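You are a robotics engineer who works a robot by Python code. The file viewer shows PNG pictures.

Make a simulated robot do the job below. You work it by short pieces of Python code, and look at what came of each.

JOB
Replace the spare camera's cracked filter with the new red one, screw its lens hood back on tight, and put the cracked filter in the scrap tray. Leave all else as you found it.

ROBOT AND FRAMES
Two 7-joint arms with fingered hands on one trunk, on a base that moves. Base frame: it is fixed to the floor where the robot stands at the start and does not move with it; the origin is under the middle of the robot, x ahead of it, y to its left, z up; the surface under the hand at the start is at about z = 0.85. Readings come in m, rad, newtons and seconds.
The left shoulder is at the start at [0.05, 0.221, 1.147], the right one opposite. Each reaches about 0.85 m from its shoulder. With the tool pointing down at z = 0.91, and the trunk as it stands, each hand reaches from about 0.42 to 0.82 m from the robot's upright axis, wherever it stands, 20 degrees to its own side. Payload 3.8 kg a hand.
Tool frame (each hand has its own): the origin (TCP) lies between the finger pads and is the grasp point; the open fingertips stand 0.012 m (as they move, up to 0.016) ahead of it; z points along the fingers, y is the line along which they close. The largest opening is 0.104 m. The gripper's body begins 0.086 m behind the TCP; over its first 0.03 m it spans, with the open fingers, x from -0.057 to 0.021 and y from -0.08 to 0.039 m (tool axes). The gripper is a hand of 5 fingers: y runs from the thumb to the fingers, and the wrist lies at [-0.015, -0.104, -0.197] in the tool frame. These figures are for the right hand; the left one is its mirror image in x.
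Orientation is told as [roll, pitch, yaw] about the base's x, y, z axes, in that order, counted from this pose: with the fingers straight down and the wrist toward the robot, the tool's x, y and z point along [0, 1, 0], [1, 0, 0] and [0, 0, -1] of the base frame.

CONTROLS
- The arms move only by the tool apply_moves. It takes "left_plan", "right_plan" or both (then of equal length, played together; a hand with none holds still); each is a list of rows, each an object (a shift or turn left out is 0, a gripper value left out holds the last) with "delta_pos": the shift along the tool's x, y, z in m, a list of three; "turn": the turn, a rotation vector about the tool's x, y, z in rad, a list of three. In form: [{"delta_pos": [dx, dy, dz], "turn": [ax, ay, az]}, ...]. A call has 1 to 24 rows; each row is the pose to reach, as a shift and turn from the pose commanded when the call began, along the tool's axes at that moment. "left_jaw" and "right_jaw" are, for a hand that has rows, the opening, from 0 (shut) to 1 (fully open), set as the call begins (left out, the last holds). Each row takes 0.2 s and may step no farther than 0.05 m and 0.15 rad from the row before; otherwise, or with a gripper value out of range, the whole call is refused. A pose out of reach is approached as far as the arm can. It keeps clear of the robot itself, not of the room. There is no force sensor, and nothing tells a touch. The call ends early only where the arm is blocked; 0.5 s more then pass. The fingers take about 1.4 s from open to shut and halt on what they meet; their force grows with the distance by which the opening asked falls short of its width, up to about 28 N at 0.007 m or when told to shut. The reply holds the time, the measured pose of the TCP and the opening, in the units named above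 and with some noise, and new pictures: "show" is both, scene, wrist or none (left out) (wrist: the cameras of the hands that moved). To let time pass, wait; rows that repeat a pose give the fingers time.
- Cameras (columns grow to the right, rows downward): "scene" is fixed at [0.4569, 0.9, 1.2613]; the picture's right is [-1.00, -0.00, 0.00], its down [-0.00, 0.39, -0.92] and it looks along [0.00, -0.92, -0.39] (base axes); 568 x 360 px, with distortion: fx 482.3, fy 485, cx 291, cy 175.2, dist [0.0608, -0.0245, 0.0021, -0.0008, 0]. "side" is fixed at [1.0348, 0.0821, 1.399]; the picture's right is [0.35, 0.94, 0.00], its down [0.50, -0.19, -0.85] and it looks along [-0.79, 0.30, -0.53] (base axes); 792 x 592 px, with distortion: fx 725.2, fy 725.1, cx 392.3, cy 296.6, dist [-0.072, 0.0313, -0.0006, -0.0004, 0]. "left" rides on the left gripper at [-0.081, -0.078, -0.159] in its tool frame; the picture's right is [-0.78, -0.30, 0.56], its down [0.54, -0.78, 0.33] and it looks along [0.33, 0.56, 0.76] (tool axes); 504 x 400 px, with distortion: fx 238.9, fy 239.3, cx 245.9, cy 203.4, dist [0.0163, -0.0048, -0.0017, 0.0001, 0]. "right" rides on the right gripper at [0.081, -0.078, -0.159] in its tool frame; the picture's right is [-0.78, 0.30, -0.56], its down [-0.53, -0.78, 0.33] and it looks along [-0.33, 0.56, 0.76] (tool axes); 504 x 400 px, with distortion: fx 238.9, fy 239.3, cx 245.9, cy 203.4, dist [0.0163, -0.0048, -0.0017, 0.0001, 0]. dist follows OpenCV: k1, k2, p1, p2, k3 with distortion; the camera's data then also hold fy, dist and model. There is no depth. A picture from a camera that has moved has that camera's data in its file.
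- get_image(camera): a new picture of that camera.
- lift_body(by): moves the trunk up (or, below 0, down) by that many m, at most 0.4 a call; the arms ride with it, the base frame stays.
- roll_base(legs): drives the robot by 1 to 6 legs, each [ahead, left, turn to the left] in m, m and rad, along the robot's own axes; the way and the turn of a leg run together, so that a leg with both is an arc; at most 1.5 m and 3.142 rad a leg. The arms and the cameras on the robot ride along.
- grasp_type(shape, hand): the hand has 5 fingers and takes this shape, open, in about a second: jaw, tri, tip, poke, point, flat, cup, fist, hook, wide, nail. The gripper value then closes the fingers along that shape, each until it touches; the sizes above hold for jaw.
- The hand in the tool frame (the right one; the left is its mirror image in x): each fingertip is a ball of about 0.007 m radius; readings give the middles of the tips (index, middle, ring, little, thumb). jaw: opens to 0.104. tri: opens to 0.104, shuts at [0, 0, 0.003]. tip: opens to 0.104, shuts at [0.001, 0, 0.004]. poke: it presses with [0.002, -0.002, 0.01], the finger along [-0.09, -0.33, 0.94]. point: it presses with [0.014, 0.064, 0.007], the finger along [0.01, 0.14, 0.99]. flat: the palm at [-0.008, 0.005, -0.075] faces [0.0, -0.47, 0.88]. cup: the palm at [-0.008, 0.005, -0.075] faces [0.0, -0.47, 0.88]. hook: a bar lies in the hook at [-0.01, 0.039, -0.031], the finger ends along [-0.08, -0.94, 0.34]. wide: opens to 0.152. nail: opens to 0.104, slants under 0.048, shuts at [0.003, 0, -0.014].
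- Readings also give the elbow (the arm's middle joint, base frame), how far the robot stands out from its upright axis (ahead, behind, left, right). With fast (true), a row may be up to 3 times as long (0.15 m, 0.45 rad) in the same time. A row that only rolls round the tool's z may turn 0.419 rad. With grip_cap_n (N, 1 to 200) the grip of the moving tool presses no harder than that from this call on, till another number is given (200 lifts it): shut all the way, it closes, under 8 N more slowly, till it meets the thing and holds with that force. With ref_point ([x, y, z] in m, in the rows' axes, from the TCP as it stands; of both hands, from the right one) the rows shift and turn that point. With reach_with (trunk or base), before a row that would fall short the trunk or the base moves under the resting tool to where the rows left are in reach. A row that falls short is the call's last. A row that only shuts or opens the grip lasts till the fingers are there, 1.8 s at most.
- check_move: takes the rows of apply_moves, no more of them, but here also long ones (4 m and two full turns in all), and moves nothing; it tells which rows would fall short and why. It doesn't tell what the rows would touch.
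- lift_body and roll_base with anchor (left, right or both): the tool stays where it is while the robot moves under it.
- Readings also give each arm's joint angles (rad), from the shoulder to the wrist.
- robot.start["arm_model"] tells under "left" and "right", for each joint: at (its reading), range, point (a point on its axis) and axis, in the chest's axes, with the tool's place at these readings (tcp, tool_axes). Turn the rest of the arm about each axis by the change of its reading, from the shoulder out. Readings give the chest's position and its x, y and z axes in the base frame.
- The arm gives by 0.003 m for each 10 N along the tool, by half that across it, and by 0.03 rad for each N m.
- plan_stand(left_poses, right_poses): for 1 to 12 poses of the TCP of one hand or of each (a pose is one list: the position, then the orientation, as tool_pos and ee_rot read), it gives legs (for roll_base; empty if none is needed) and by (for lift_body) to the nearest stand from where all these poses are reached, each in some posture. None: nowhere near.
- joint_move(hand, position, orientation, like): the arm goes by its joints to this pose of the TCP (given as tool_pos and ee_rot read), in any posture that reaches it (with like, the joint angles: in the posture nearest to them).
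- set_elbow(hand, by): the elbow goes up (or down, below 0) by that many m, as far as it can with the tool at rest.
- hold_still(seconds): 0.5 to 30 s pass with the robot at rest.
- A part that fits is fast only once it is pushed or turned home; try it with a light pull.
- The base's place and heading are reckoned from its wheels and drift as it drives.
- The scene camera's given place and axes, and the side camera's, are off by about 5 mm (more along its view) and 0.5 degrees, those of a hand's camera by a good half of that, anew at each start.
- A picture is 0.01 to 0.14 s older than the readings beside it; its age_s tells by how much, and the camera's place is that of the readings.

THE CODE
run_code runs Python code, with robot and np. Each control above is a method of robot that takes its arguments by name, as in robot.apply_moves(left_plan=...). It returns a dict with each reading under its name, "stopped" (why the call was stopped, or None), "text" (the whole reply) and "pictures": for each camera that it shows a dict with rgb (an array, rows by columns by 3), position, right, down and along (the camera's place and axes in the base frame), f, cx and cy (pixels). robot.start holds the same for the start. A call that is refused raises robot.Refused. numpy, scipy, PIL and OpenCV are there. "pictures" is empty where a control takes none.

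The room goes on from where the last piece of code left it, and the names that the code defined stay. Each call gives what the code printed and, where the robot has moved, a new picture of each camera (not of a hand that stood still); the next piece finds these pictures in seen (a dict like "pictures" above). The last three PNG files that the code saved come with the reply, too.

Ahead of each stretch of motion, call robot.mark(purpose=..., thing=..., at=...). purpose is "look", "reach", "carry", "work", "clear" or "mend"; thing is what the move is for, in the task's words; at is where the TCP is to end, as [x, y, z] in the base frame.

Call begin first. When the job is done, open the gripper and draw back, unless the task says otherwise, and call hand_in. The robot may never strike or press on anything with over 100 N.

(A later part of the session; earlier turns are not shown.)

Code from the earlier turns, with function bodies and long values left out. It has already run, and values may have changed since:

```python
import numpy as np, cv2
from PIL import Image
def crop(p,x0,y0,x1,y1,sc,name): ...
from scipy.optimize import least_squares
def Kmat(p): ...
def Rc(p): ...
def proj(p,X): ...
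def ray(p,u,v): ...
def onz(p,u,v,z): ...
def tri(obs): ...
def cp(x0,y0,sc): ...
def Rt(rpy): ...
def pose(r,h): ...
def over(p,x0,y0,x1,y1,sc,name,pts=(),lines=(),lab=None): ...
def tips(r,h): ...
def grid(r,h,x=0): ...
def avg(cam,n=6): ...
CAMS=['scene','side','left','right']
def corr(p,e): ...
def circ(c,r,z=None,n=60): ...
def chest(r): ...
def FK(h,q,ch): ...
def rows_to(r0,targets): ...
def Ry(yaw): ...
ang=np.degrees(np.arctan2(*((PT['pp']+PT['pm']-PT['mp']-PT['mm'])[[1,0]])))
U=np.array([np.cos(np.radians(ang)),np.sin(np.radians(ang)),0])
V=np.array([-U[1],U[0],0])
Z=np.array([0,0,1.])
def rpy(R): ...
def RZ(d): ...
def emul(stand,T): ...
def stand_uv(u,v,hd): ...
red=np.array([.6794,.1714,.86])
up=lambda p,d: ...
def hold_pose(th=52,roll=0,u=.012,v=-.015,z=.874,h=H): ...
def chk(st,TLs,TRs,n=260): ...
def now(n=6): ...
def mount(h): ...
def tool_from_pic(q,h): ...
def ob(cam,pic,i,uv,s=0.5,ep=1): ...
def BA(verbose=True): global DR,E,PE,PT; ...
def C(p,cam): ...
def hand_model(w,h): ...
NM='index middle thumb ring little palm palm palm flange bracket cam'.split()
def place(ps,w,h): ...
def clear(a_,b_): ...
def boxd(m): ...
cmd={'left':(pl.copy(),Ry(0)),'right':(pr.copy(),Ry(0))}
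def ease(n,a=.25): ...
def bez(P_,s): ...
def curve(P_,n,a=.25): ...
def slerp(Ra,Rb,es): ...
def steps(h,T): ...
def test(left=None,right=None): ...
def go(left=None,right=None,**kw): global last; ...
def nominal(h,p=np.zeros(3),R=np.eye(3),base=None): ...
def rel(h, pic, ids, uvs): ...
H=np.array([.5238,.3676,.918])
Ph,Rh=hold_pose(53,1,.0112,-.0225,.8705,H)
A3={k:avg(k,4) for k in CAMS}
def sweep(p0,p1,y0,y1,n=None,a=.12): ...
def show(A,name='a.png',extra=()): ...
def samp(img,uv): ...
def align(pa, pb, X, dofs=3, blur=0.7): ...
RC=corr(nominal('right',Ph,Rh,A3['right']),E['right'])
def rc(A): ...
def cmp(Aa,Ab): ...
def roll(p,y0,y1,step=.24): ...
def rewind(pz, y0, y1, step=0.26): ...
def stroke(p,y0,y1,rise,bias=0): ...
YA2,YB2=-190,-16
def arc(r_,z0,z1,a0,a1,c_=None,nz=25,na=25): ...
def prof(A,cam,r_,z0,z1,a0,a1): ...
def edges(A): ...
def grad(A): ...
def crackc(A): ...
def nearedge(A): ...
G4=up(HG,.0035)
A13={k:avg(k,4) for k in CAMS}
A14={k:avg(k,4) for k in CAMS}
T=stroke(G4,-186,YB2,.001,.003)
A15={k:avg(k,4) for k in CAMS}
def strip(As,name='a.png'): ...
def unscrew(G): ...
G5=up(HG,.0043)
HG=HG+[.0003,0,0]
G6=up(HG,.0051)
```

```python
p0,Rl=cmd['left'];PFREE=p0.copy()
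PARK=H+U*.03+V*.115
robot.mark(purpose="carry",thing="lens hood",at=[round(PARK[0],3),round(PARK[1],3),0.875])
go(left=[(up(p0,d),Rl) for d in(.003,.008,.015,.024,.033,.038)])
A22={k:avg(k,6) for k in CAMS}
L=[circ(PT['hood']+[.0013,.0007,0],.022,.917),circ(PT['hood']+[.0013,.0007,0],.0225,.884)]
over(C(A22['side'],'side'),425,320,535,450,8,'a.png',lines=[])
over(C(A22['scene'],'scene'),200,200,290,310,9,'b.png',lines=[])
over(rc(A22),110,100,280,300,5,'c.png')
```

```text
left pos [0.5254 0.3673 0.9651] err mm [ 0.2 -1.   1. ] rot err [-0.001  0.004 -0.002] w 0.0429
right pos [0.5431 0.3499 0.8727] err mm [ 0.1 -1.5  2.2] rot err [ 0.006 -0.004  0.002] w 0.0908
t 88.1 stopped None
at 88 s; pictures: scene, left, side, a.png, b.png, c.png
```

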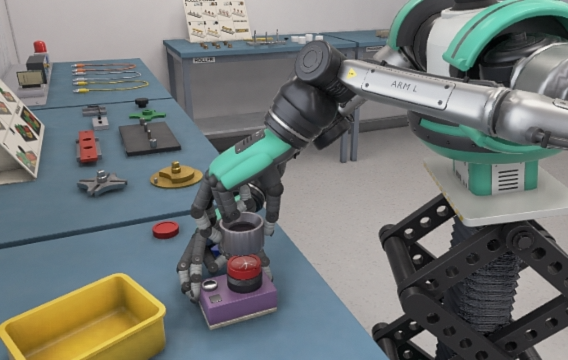

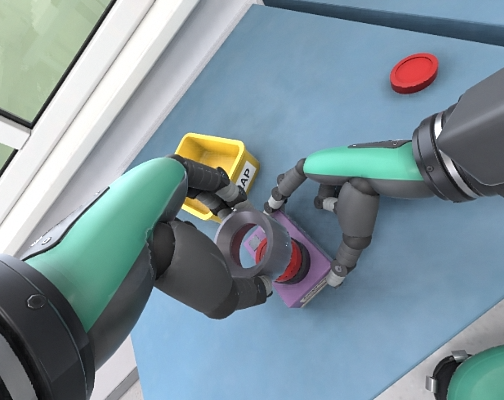

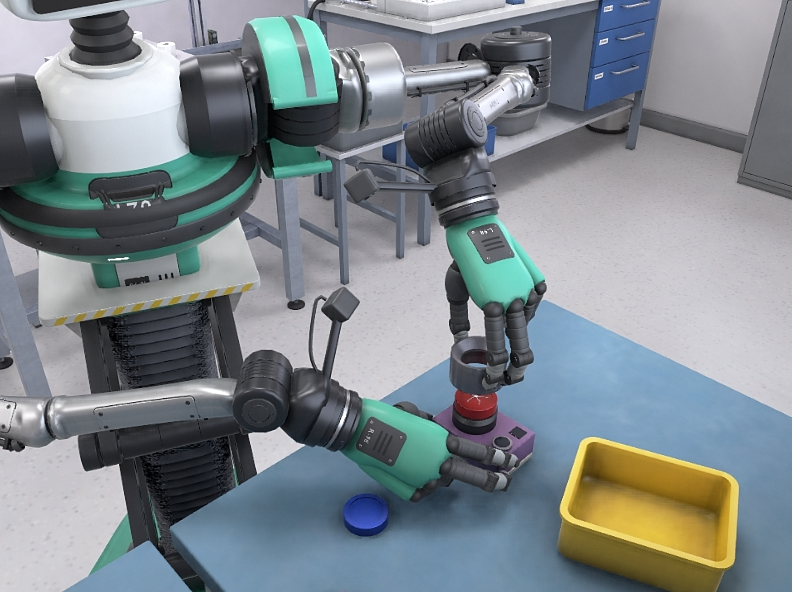

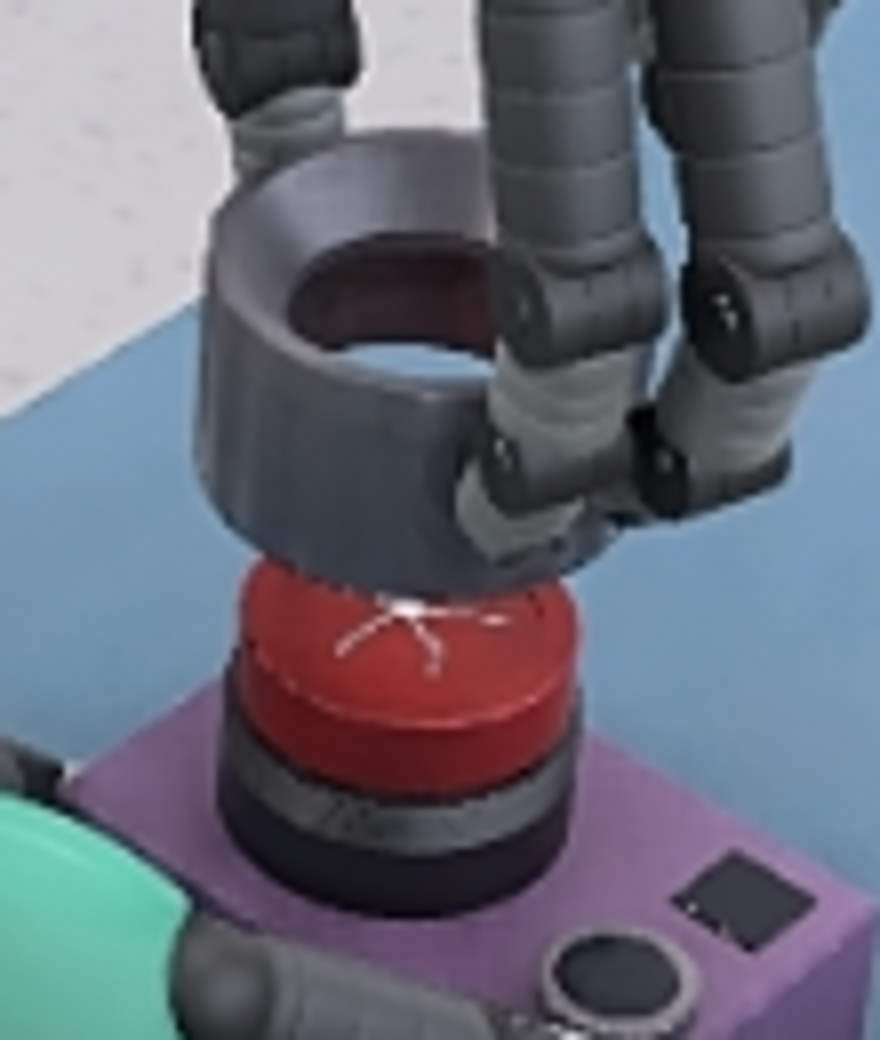

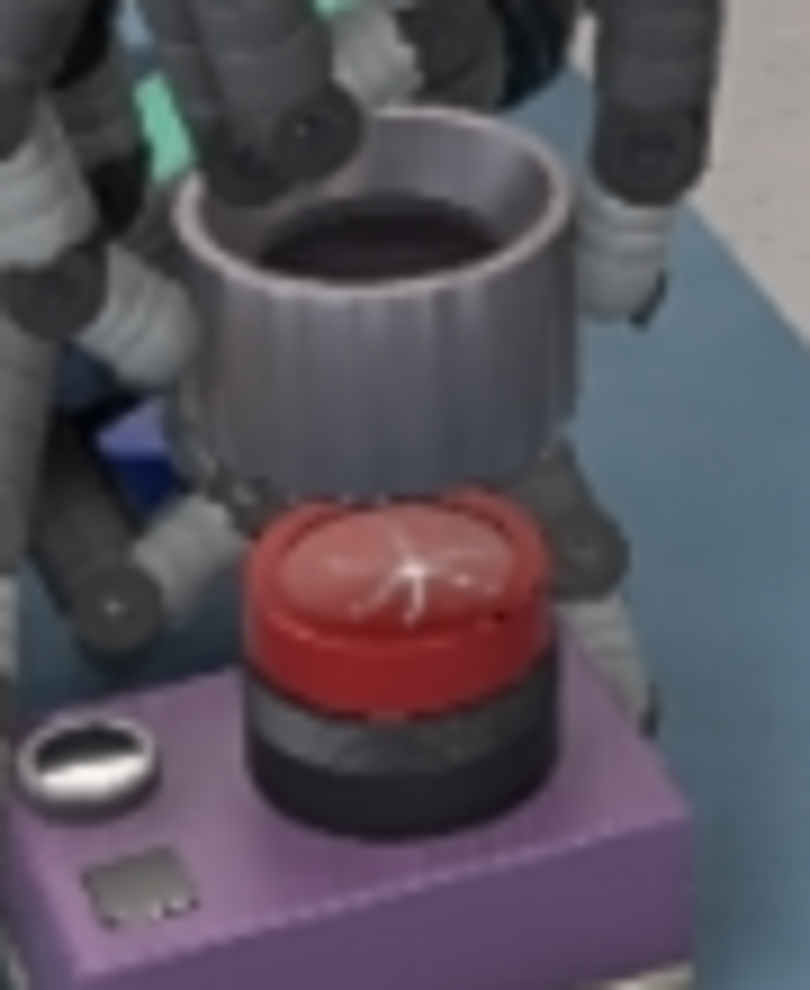

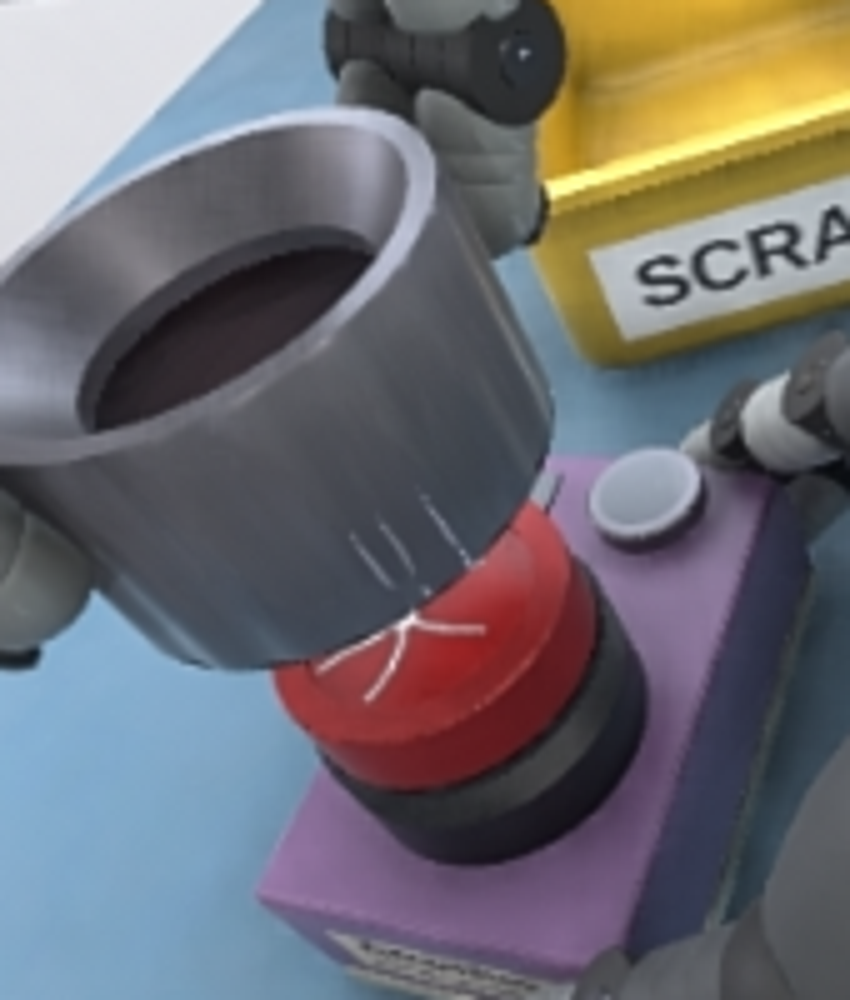

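```python
def fitcirc(obs,x0,fix=()):
    # obs: list of (pic, list of uv); circle x,y,z,r
    x0=np.array(x0,float);fr=[i for i in range(4) if i not in fix]
    def res(y):
        x=x0.copy();x[fr]=y;r=[]
        for p,uvs in obs:
            q=proj(p,circ(x[:3],x[3],n=721))
            for uv in uvs:
                d=np.linalg.norm(q-uv,axis=1);j=min(max(d.argmin(),1),719);t=q[j+1]-q[j-1];t/=np.linalg.norm(t);r.append(t[0]*(uv[1]-q[j,1])-t[1]*(uv[0]-q[j,0]))
        return np.array(r)
    so=least_squares(res,x0[fr],x_scale=.001);x=x0.copy();x[fr]=so.x;return x.round(4),round(float(np.sqrt(np.mean(so.fun**2))),2)
SD,SC=C(A22['side'],'side'),C(A22['scene'],'scene')
# tie the holding hand's camera to the body: pose from the start picture A3
f=cp(100,130,4);ids=['crack','mp','pm','btn'];uvs=np.array([f(359,382),f(241,603),f(664,259),f(559,279)])
def res(x):
    q=corr(RC,x);return np.r_[x[:3]/.002,x[3:]/.005,((proj(q,[PT[i] for i in ids])-uvs)/.4).ravel()]
xr=least_squares(res,np.zeros(6),x_scale=.003).x;print(xr.round(4));RC=corr(RC,xr)
fa,fb,fc=cp(425,320,8),cp(200,200,9),cp(110,100,5)
M=lambda f,l:[np.array(f(*q)) for q in l]
print('filter top',fitcirc([(SD,M(fa,[(241,615),(280,680),(340,713),(430,727),(520,706),(570,668),(580,630),(552,585),(262,562)])),(SC,M(fb,[(247,575),(290,622),(380,643),(480,630),(540,595),(550,560),(520,508),(290,510)])),(RC,M(fc,[(275,675),(310,725),(370,742),(460,715),(540,650),(572,580),(560,535),(530,503)]))],[.525,.368,.917,.022]))
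print('filter bottom',fitcirc([(SD,M(fa,[(280,757),(340,790),(420,800),(500,785),(560,740)])),(SC,M(fb,[(280,692),(330,712),(400,718),(480,700),(540,665)])),(RC,M(fc,[(330,760),(400,789),(480,769),(560,700),(595,630)]))],[.525,.368,.906,.022],fix=(3,)))
print('barrel foot',fitcirc([(SD,M(fa,[(225,820),(290,890),(410,917),(510,888),(563,835)])),(SC,M(fb,[(255,778),(310,822),(400,836),(490,815),(553,760)])),(RC,M(fc,[(385,840),(460,862),(540,838),(610,780),(645,705)]))],[.525,.368,.884,.023],fix=(2,)))
print('hood bottom',fitcirc([(SD,M(fa,[(205,492),(262,552),(340,585),(430,598),(520,590),(580,568)])),(SC,M(fb,[(215,455),(290,492),(380,499),(480,483),(555,440)])),(RC,M(fc,[(175,655),(240,670),(330,652),(420,605),(500,535),(545,465)]))],[.525,.368,.94,.028]))
print('hood top',fitcirc([(SD,M(fa,[(211,240),(270,160),(400,128),(470,133),(250,335),(330,385),(430,403)])),(SC,M(fb,[(172,215),(230,278),(340,297),(480,277),(555,235),(572,185),(530,128),(420,105)])),(RC,M(fc,[(330,108),(410,125),(438,180),(390,295),(250,405),(100,457),(30,465),(200,145),(80,210)]))],[.525,.368,.976,.0275]))
```

```text
[-0.0002 -0.001  -0.0003  0.002  -0.0008 -0.0071]
filter top (array([0.5254, 0.3685, 0.9167, 0.0215]), 0.53)
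filter bottom (array([0.5254, 0.3693, 0.9053, 0.022 ]), 0.49)
barrel foot (array([0.5245, 0.3692, 0.884 , 0.0221]), 1.0)
hood bottom (array([0.5263, 0.3672, 0.9436, 0.0279]), 0.27)
hood top (array([0.5264, 0.3666, 0.9746, 0.0275]), 0.67)
at 88 s; pictures: none, as the robot has not moved
```

```python
YP=-45
PARK=np.array([PARK[0],PARK[1],.8710])
p0=cmd['left'][0]
ps=curve([p0,np.r_[PARK[:2],.975],np.r_[PARK[:2],.95],up(PARK,.012)],9)
ps+=[up(PARK,.005),up(PARK,.0015),PARK]
es=list(ease(8))+[1]*4
T=[(p,Ry(ang+YB2+(YP-YB2)*e)) for p,e in zip(ps,es)]
print([(round((p-H)@V,3),round(p[2]-.0205,3)) for p in ps]);test(left=T)
robot.mark(purpose="carry",thing="lens hood",at=PARK.round(3).tolist())
go(left=T)
A23={k:avg(k,4) for k in CAMS}
over(A23['left'],170,150,370,350,4,'a.png')
over(C(A23['side'],'side'),440,300,620,470,5,'b.png',lines=[circ(PARK,.028,.851),circ(PARK,.0275,.882)])
over(C(A23['scene'],'scene'),180,240,340,360,6,'c.png',lines=[circ(PARK,.028,.851),circ(PARK,.0275,.882)])
```

```text
[(np.float64(0.01), np.float64(0.944)), (np.float64(0.028), np.float64(0.946)), (np.float64(0.052), np.float64(0.946)), (np.float64(0.075), np.float64(0.944)), (np.float64(0.097), np.float64(0.935)), (np.float64(0.111), np.float64(0.915)), (np.float64(0.115), np.float64(0.891)), (np.float64(0.115), np.float64(0.873)), (np.float64(0.115), np.float64(0.862)), (np.float64(0.115), np.float64(0.856)), (np.float64(0.115), np.float64(0.852)), (np.float64(0.115), np.float64(0.85))]
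[(np.float64(0.025), 0.078)] every row is in reach
left pos [0.5053 0.4852 0.8721] err mm [-0.3  0.2  1.1] rot err [-0.004  0.001  0.002] w 0.0422
right pos [0.543  0.3499 0.8727] err mm [-0.  -1.5  2.2] rot err [ 0.006 -0.004  0.002] w 0.0908
t 90.8 stopped None
at 91 s; pictures: scene, left, side, a.png, b.png, c.png
```

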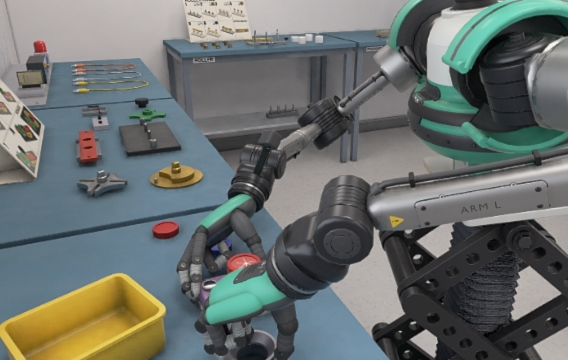

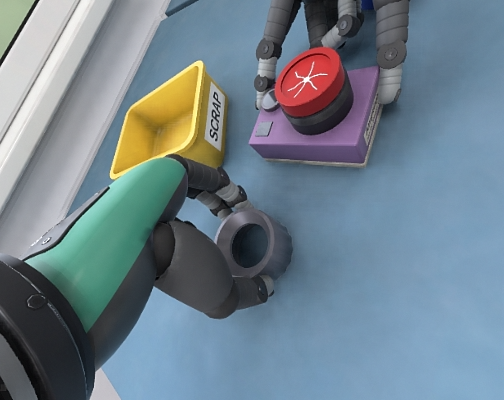

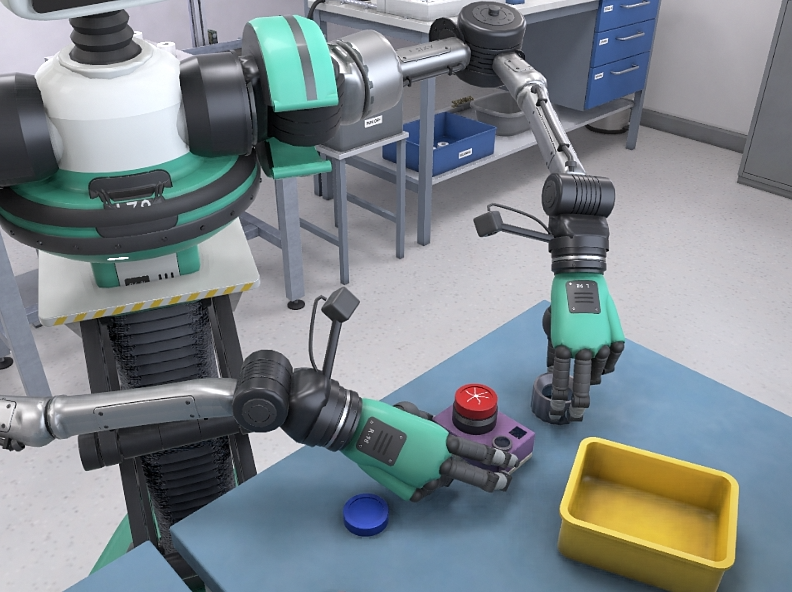

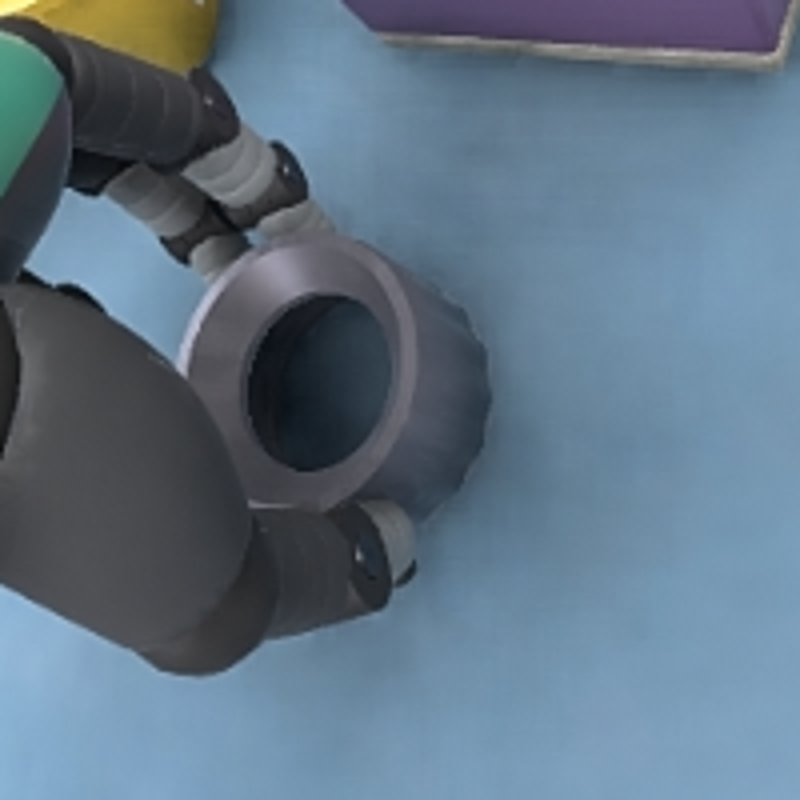

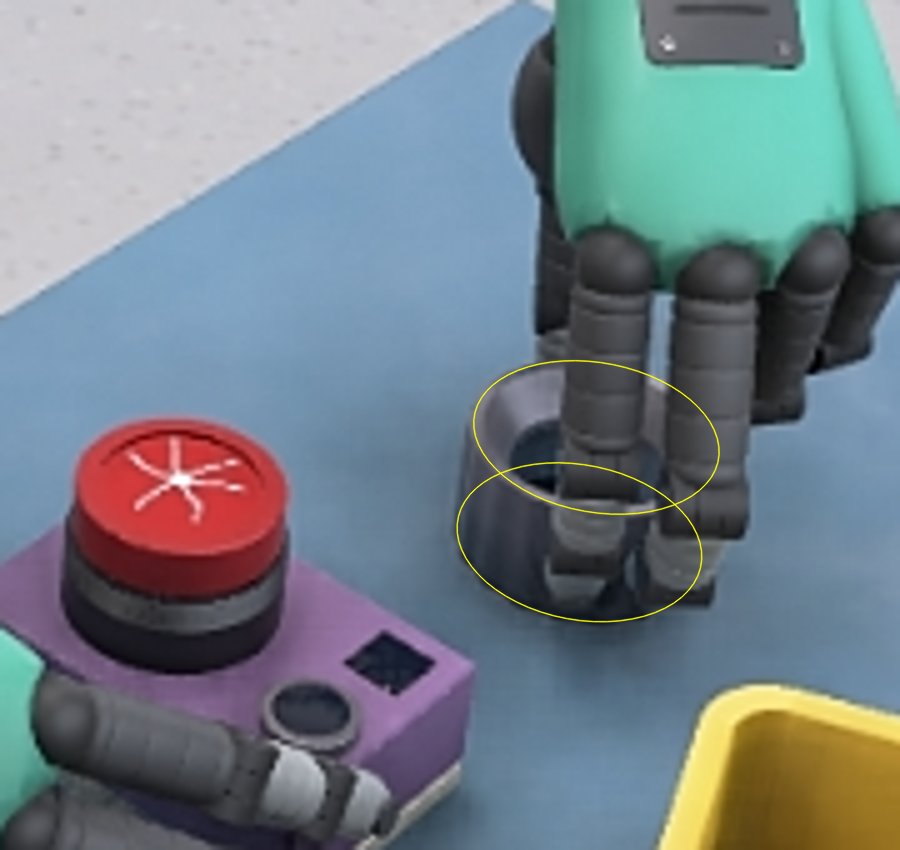

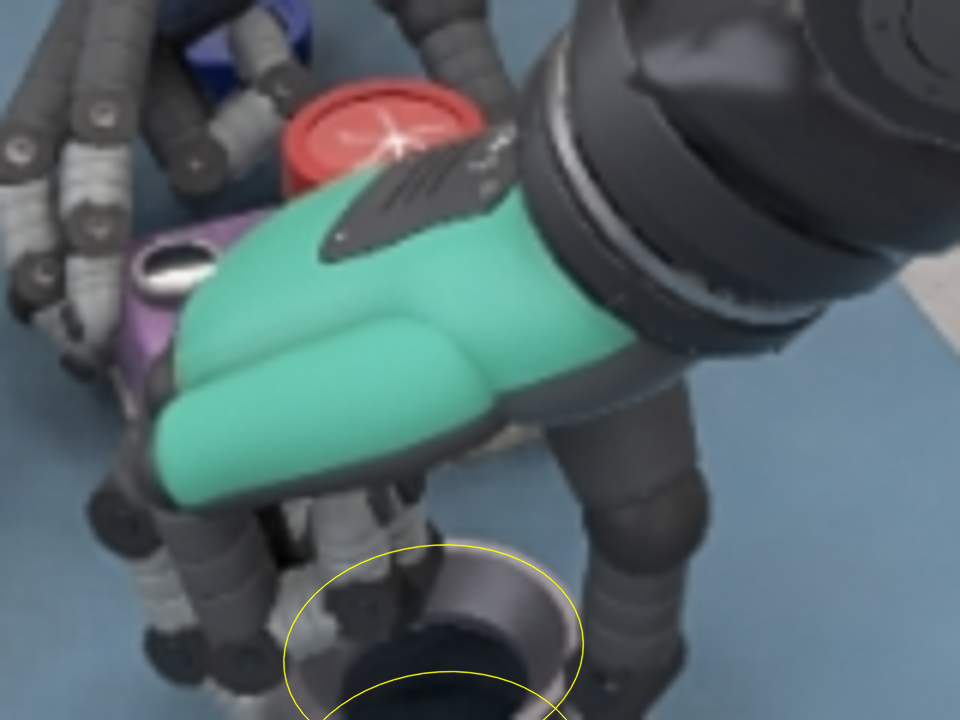

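```python
robot.mark(purpose="clear",thing="lens hood",at=up(PARK,.04).round(3).tolist())
go(left=[cmd['left']],left_jaw=0.66)
A24={k:avg(k,4) for k in('left','side','right')}
FG=np.array([.5253,.3684,.9155]);RP=cmd['left'][1]
ps=[up(PARK,.008),up(PARK,.022)]+curve([up(PARK,.022),np.r_[PARK[:2],.97],np.r_[FG[:2],.98],up(FG,.012)],8,a=0)+[up(FG,.004),FG]
print([(round((p-H)@V,3),round(p[2],3)) for p in ps])
T=[(p,RP) for p in ps];test(left=T)
robot.mark(purpose="reach",thing="cracked filter",at=FG.round(3).tolist())
go(left=T);print(last['left_fingertips'])
A25={k:avg(k,4) for k in CAMS}
LC=lambda A:corr(nominal('left',*cmd['left'],A['left']),E['left'])
over(LC(A25),190,160,330,330,6,'a.png',lines=[circ([.5254,.3685,.9167],.0215)])
over(rc(A25),120,150,280,310,6,'b.png',lines=[circ([.5254,.3685,.9167],.0215)])
over(C(A25['scene'],'scene'),200,220,300,310,9,'c.png')
```

```text
left pos [0.5051 0.4851 0.8722] err mm [-0.5  0.1  1.2] rot err [-0.004  0.001  0.002] w 0.0709
right pos [0.543  0.3499 0.8727] err mm [-0.  -1.5  2.2] rot err [ 0.006 -0.004  0.002] w 0.0908
t 92.3 stopped None
[(np.float64(0.115), np.float64(0.879)), (np.float64(0.115), np.float64(0.893)), (np.float64(0.112), np.float64(0.914)), (np.float64(0.102), np.float64(0.933)), (np.float64(0.086), np.float64(0.947)), (np.float64(0.067), np.float64(0.956)), (np.float64(0.046), np.float64(0.96)), (np.float64(0.025), np.float64(0.958)), (np.float64(0.007), np.float64(0.947)), (np.float64(0.0), np.float64(0.928)), (np.float64(0.0), np.float64(0.92)), (np.float64(0.0), np.float64(0.916))]
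[(np.float64(0.022), 0.0)] every row is in reach
left pos [0.5256 0.3684 0.917 ] err mm [0.3 0.  1.5] rot err [-0.004  0.001  0.002] w 0.0709
right pos [0.5429 0.3501 0.8727] err mm [-0.1 -1.3  2.2] rot err [ 0.006 -0.006  0.002] w 0.0904
t 95.0 stopped None
[[-0.0086, 0.0408, 0.0039], [0.0097, 0.0416, 0.0041], [0.0256, -0.0074, -0.0546], [0.0362, -0.0077, -0.0623], [-0.0004, -0.0426, 0.0026]]
at 95 s; pictures: scene, left, side, a.png, b.png, c.png
```

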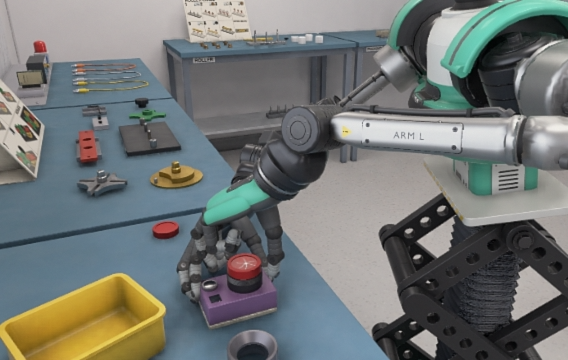

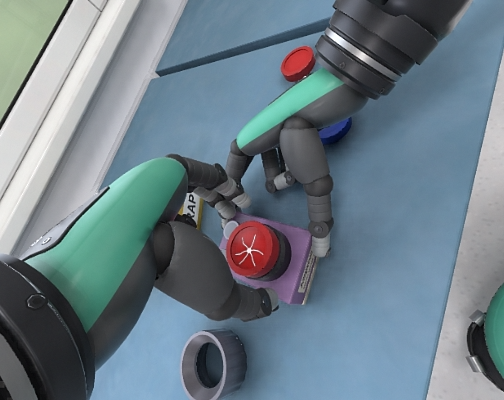

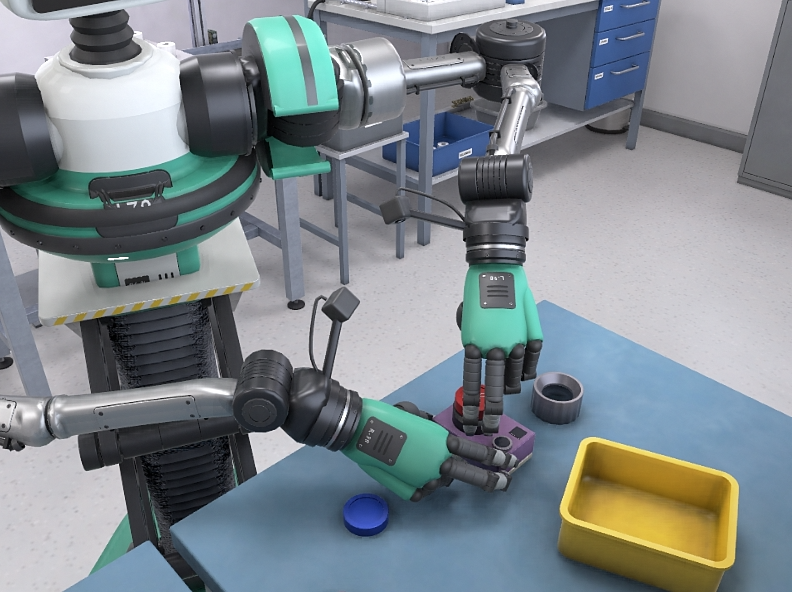

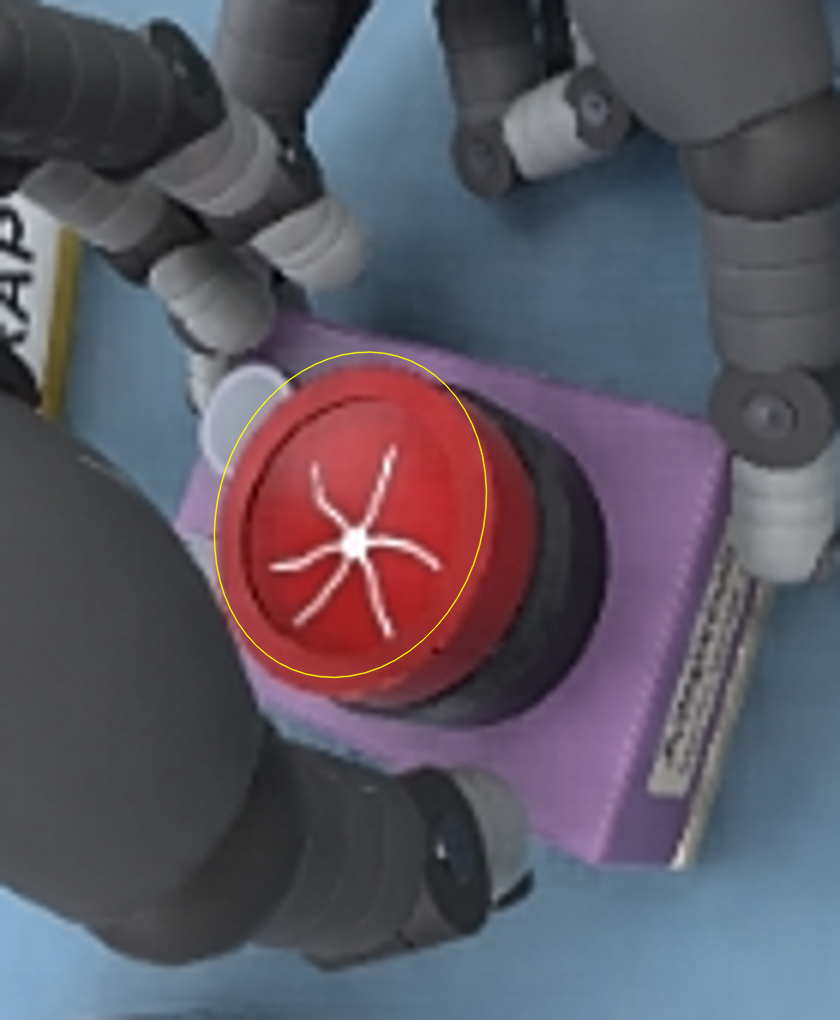

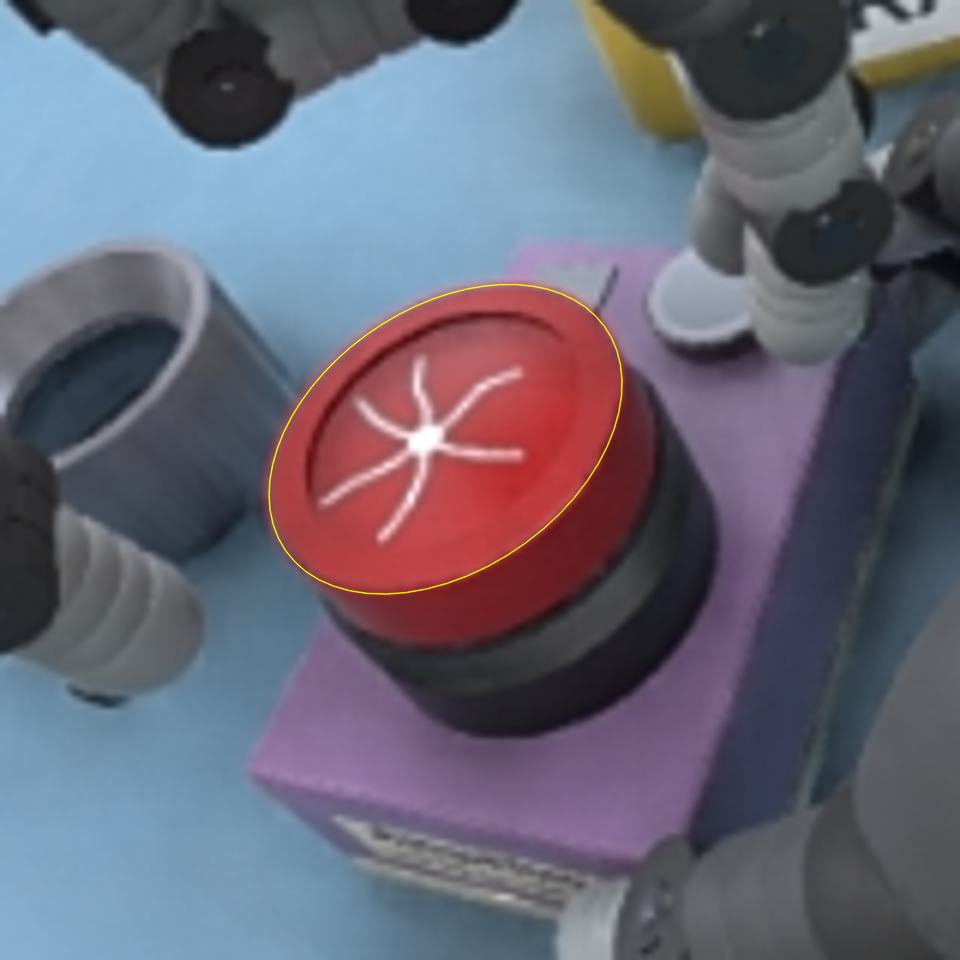

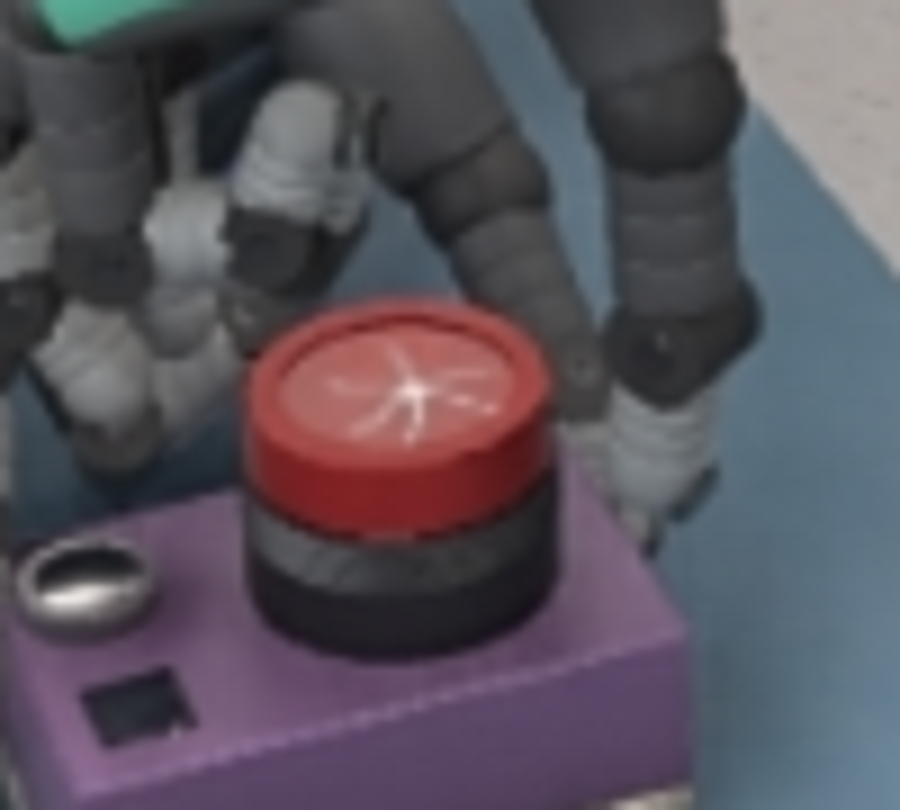

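```python
go(left=[cmd['left']],left_jaw=0.0,grip_cap_n=10);print(last['left_fingertips'])
A26={k:avg(k,4) for k in CAMS}
im1=over(LC(A25),200,180,320,310,6,None,lines=[circ([.5254,.3685,.9167],.0215)]);im2=over(LC(A26),200,180,320,310,6,None,lines=[circ([.5254,.3685,.9167],.0215)])
Image.fromarray(np.hstack([im1,im2])).save('a.png')
over(rc(A26),120,150,280,310,6,'b.png',lines=[circ([.5254,.3685,.9167],.0215)])
# tray geometry
SDc=C(A26['side'],'side')
TC=np.mean([onz(SDc,*q,.905) for q in[(586,436),(738,480),(735,567),(560,516)]],0);print(TC,(TC-H)@U,(TC-H)@V)
def rect(c_,a_,b_,z,th):
    u_=RZ(th)@U;v_=RZ(th)@V;return np.array([np.r_[(c_+u_*a_*i+v_*b_*j)[:2],z] for i,j in[(1,1),(1,-1),(-1,-1),(-1,1),(1,1)]])
th=np.degrees(np.arctan2(.5470-.4476,.7092-.6066))-ang;print(th)
over(SDc,540,420,760,592,5,'c.png',lines=[rect(TC,.073,.056,.905,th),rect(TC,.066,.049,.853,th)])
```

```text
left pos [0.5259 0.3683 0.9169] err mm [ 0.6 -0.1  1.4] rot err [-0.004  0.001  0.002] w 0.0371
right pos [0.5429 0.3501 0.8727] err mm [-0.1 -1.3  2.2] rot err [ 0.006 -0.006  0.002] w 0.0904
t 96.9 stopped None
[[-0.0093, 0.023, 0.0036], [0.0071, 0.0232, 0.0037], [0.0249, -0.0072, -0.0572], [0.036, -0.0082, -0.0644], [0.0001, -0.0297, 0.0035]]
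[0.69667637 0.46422766 0.905     ] 0.19704367582300822 0.019923161209412482
20.663389875898346
at 97 s; pictures: scene, left, side, a.png, b.png, c.png
```

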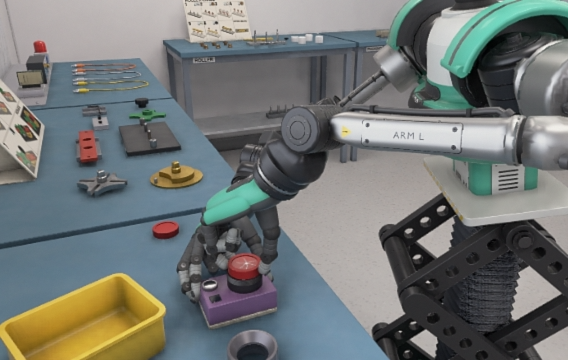

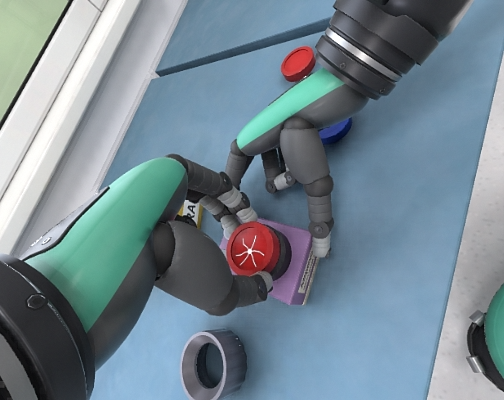

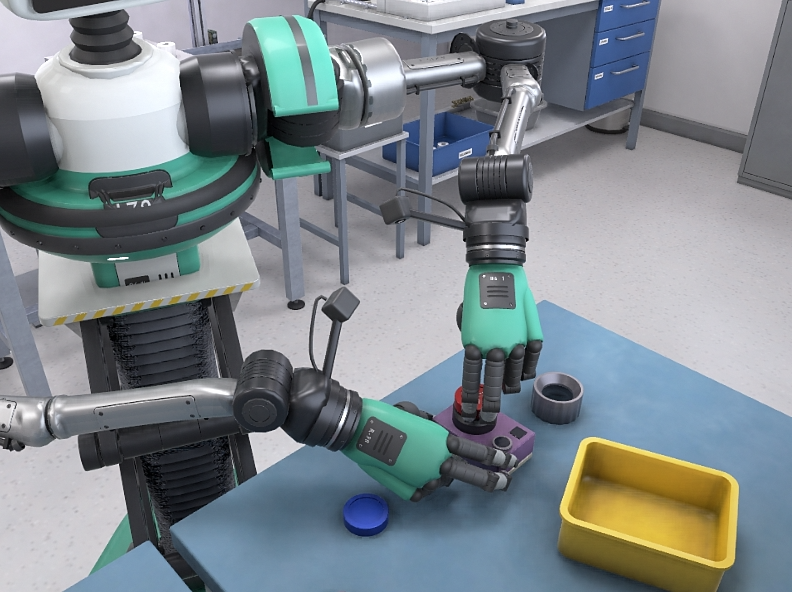

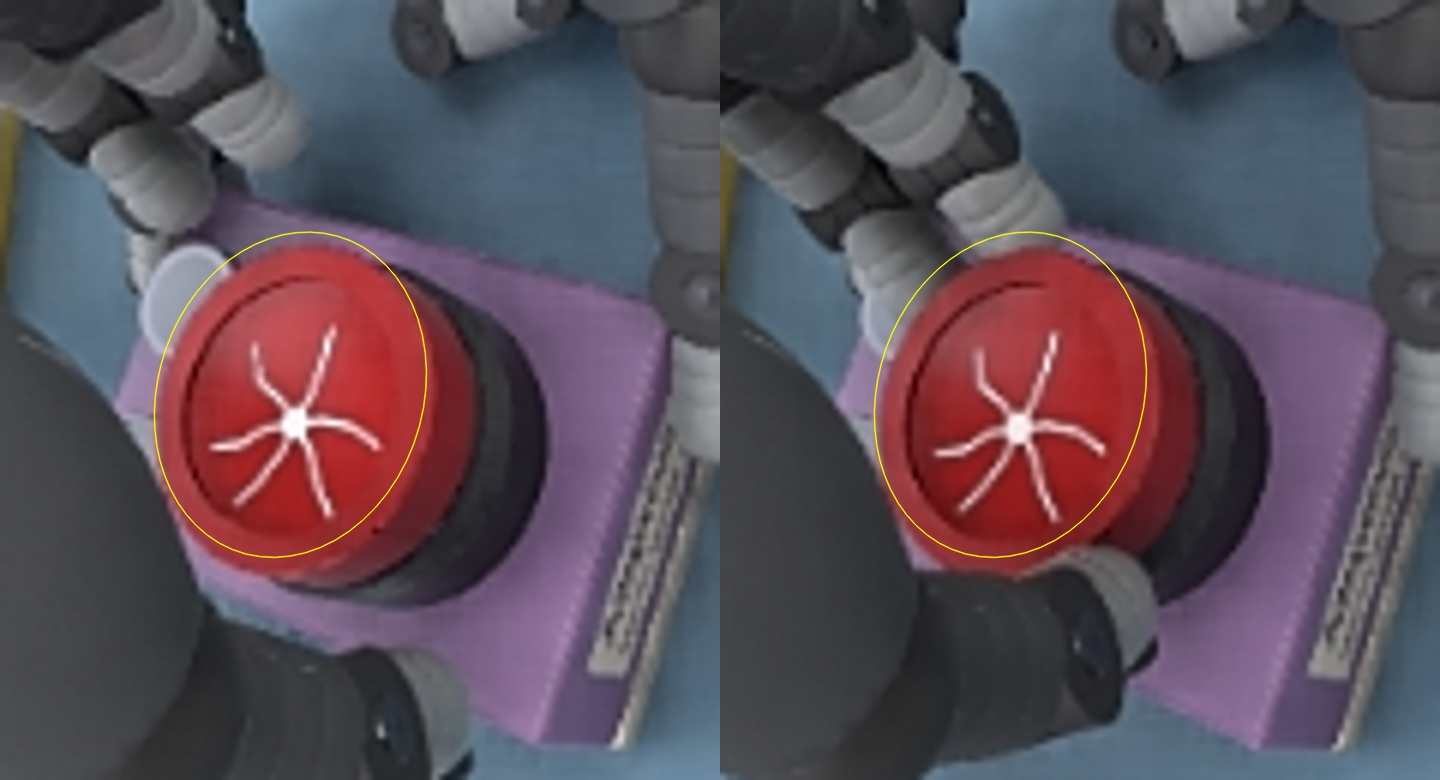

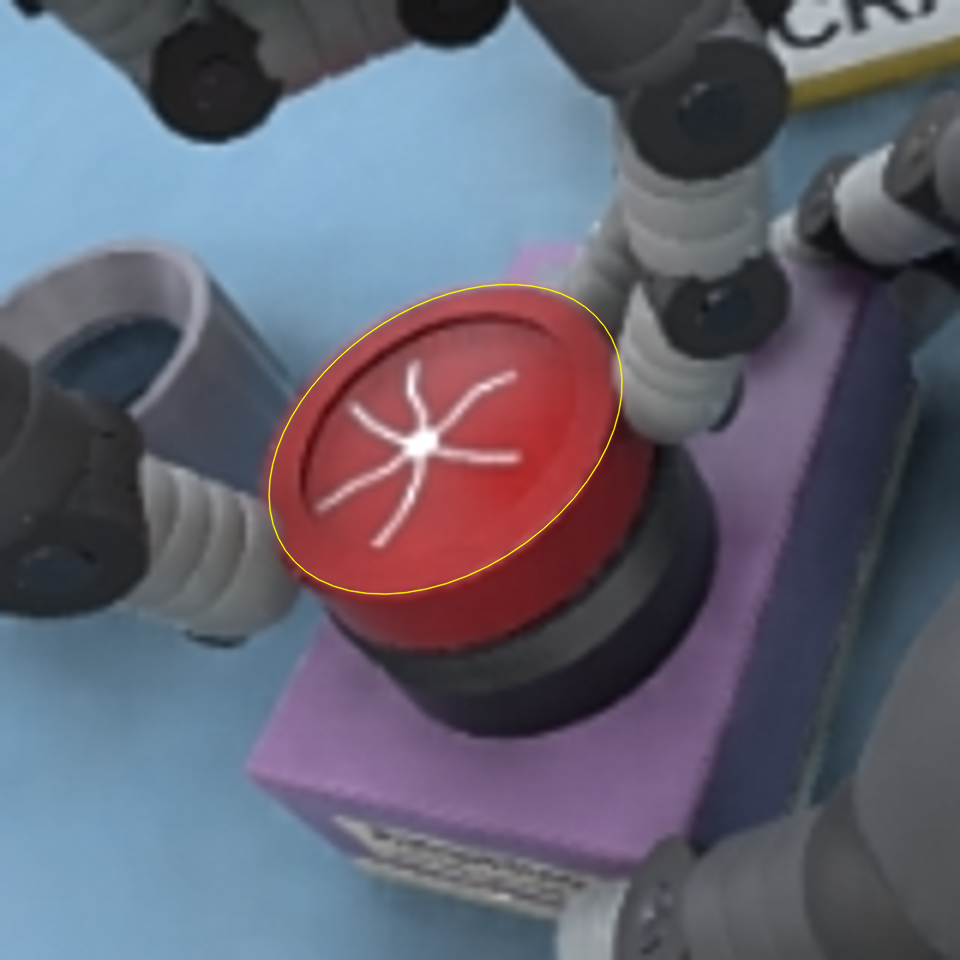

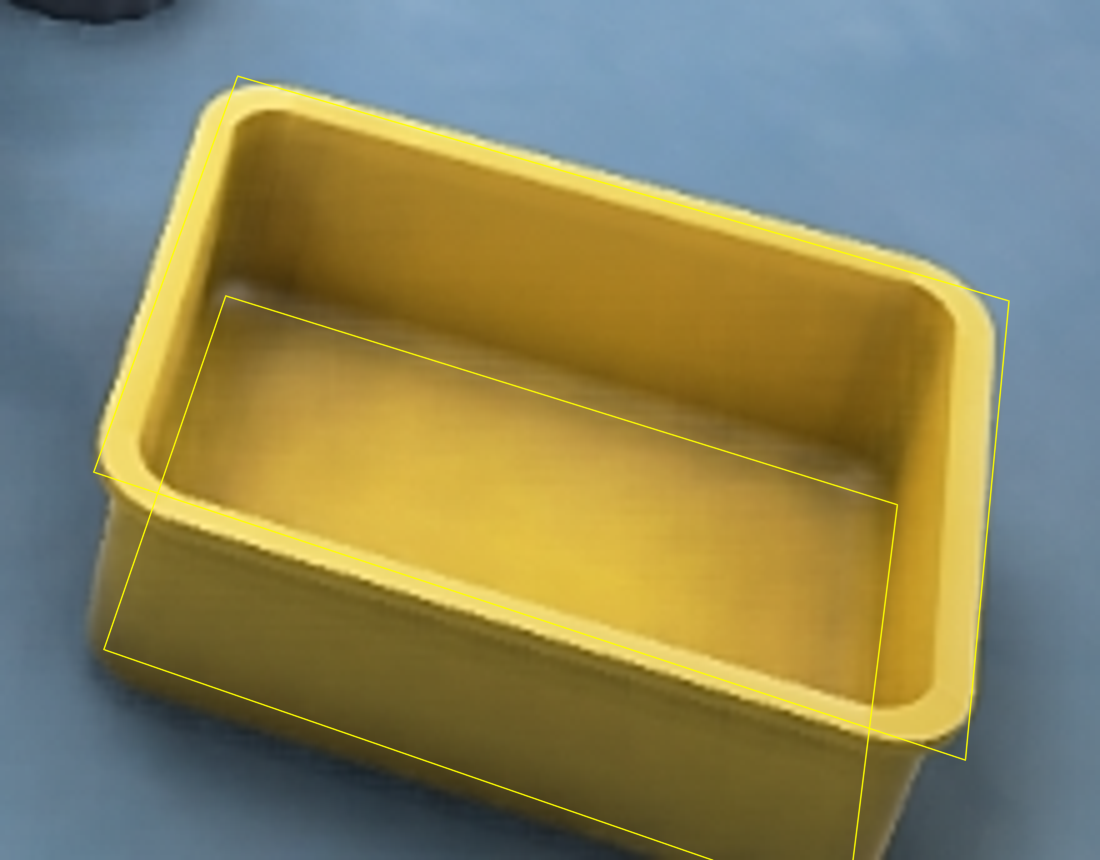

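```python
o=[]
for (pa,uva),(pb,uvb) in [((SDc,cp(540,420,5)(222,98)),(rc(A3),cp(100,130,4)(428,28)))]: print(tri([(pa,*uva),(pb,*uvb)]))
TC=np.array([.6965,.4628,0]);TU,TV=RZ(th)@U,RZ(th)@V
def traycl(m):
    q=(m[0]-TC)@np.c_[TU,TV,Z];dx=np.minimum(.064-np.abs(q[:,0]),.048-np.abs(q[:,1]));dz=np.maximum(q[:,2]-.907,0)
    d=np.where(dx>0,np.hypot(dx,dz),dz)-m[1];return d.min()
for y in(20,0,-20,-45,-69,-90,-120,-159):
    best=max((traycl(place((TC+TU*i+TV*j+Z*.869,Ry(ang+y)),.056,'left')),i,j) for i in np.arange(-.03,.031,.004) for j in np.arange(-.02,.021,.004));print(y,np.round(best,4))
```

```text
(array([0.6082637 , 0.44948727, 0.90687873]), [array([ 1.4, -2.9]), array([2.7, 1.7])])
20 [-0.0067  0.01   -0.008 ]
0 [-0.0067  0.006   0.008 ]
-20 [ 0.002  0.006 -0.008]
-45 [-0.009  0.03  -0.016]
-69 [-0.0093  0.03   -0.02  ]
-90 [-0.009  0.03  -0.02 ]
-120 [-0.007 -0.022 -0.004]
-159 [-0.0065 -0.01    0.008 ]
at 97 s; pictures: none, as the robot has not moved
```

```python
print(th,TU,TV,U,V,Z)
def traycl(m):
    q=(m[0]-TC)@np.c_[TU,TV,Z];dx=np.minimum(.065-np.abs(q[:,0]),.049-np.abs(q[:,1]));dz=np.maximum(q[:,2]-.907,0)
    d=np.where(dx>0,np.hypot(dx,dz),dz)-m[1];k=d.argmin();return round(float(d[k]),4),NM[m[2][k]],q[k].round(3).tolist()
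for y in(20,0,-20,-45,-69):
    res_=[(traycl(place((TC+TU*i+TV*j+Z*.869,Ry(ang+y)),.056,'left')),round(i,3),round(j,3)) for i in np.arange(-.03,.031,.004) for j in np.arange(-.02,.021,.004)];print(y,max(res_))
```

```text
20.663389875898346 [0.71821836 0.69581779 0.        ] [-0.69581779  0.71821836  0.        ] [0.91755328 0.39761284 0.        ] [-0.39761284  0.91755328  0.        ] [0. 0. 1.]
20 ((-0.0057, 'middle', [0.062, 0.015, 0.907]), np.float64(0.01), np.float64(0.004))
0 ((-0.0057, 'thumb', [-0.062, 0.034, 0.885]), np.float64(0.006), np.float64(0.012))
-20 ((0.003, 'middle', [0.053, -0.033, 0.907]), np.float64(0.006), np.float64(-0.008))
-45 ((-0.009, 'middle', [0.062, -0.054, 0.907]), np.float64(0.03), np.float64(-0.012))
-69 ((-0.009, 'index', [0.019, -0.052, 0.903]), np.float64(0.03), np.float64(-0.02))
at 97 s; pictures: none, as the robot has not moved
```

```python
_hm=hand_model
def hand_model(w,h):
    P_,r_,i=_hm(w,h);P_=P_.copy();k=w/2+.007-.059;s=w/2+.007
    ys=[-s,-.052-.85*k,-.042-.45*k,-.026]
    P_[i==2,1]=np.concatenate([np.linspace(ys[j],ys[j+1],7) for j in range(3)]);return P_,r_,i
for y in(20,0,-20,-45,-55,-69):
    res_=[(traycl(place((TC+TU*i+TV*j+Z*.869,Ry(ang+y)),.056,'left')),round(i,3),round(j,3)) for i in np.arange(-.03,.031,.003) for j in np.arange(-.021,.022,.003)];print(y,max(res_))
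Rm=place((Ph,Rh),.09,'right')
print([(y,)+clear(place((red,Ry(ang+y)),.062,'left'),Rm) for y in (-60,-70,-80,-90,-100,-120)])
```

```text
20 ((0.0133, 'middle', [0.043, -0.004, 0.907]), np.float64(-0.009), np.float64(-0.015))
0 ((0.0103, 'little', [0.004, 0.032, 0.909]), np.float64(-0.009), np.float64(-0.006))
-20 ((0.011, 'index', [0.014, -0.029, 0.91]), np.float64(-0.003), np.float64(-0.0))
-45 ((0.0036, 'thumb', [-0.008, 0.038, 0.868]), np.float64(0.006), np.float64(0.006))
-55 ((-0.001, 'middle', [0.036, -0.041, 0.907]), np.float64(0.012), np.float64(0.006))
-69 ((-0.0025, 'middle', [0.027, -0.043, 0.907]), np.float64(0.015), np.float64(0.009))
[(-60, np.float64(0.0032), 'cam', 'flange'), (-70, np.float64(0.0046), 'cam', 'flange'), (-80, np.float64(0.0131), 'cam', 'flange'), (-90, np.float64(0.0244), 'cam', 'flange'), (-100, np.float64(0.0337), 'cam', 'cam'), (-120, np.float64(0.0643), 'cam', 'flange')]
at 97 s; pictures: none, as the robot has not moved
```

```python
YT=-22;TD=TC-TU*.002+Z*.867
ps=[up(FG,.004),up(FG,.012)]+curve([up(FG,.012),np.r_[FG[:2],.975],np.r_[TD[:2],.985],np.r_[TD[:2],.95],up(TD,.03)],9,a=0)+[up(TD,.014),up(TD,.004),TD]
es=[0,0]+list(ease(7))+[1]*5
T=[(p,Ry(ang-45+(YT+45)*e)) for p,e in zip(ps,es)]
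print([(round((p-H)@U,3),round(p[2],3),traycl(place((p,R),.044,'left'))[0]) for p,R in T]);test(left=T)
robot.mark(purpose="carry",thing="cracked filter to the scrap tray",at=TD.round(3).tolist())
go(left=T);print(last['left_fingertips'])
A27={k:avg(k,5) for k in CAMS}
over(rc(A27),130,170,260,300,7,'a.png')
over(C(A27['side'],'side'),435,370,525,450,11,'b.png')
over(A27['left'],150,130,370,350,4,'c.png')
```

```text
[(np.float64(0.002), np.float64(0.92), 0.001), (np.float64(0.002), np.float64(0.928), 0.009), (np.float64(0.018), np.float64(0.948), 0.0299), (np.float64(0.044), np.float64(0.959), 0.04), (np.float64(0.071), np.float64(0.964), 0.0455), (np.float64(0.099), np.float64(0.966), 0.0479), (np.float64(0.126), np.float64(0.966), 0.0499), (np.float64(0.154), np.float64(0.961), 0.0449), (np.float64(0.178), np.float64(0.948), 0.0397), (np.float64(0.192), np.float64(0.925), 0.0208), (np.float64(0.194), np.float64(0.897), 0.0157), (np.float64(0.194), np.float64(0.881), 0.0139), (np.float64(0.194), np.float64(0.871), 0.0123), (np.float64(0.194), np.float64(0.867), 0.0117)]
[(np.float64(0.028), 0.07)] every row is in reach
left pos [0.6955 0.4629 0.8684] err mm [0.4 1.5 1.4] rot err [-0.001 -0.002  0.003] w 0.0348
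right pos [0.5431 0.3499 0.8726] err mm [ 0.1 -1.5  2.1] rot err [ 0.003 -0.002  0.002] w 0.0905
t 100.1 stopped None
[[-0.0083, 0.0231, 0.0036], [0.0088, 0.0232, 0.0039], [0.025, -0.0043, -0.0656], [0.0366, -0.005, -0.0697], [0.0009, -0.0301, 0.0031]]
at 100 s; pictures: scene, left, side, a.png, b.png, c.png
```

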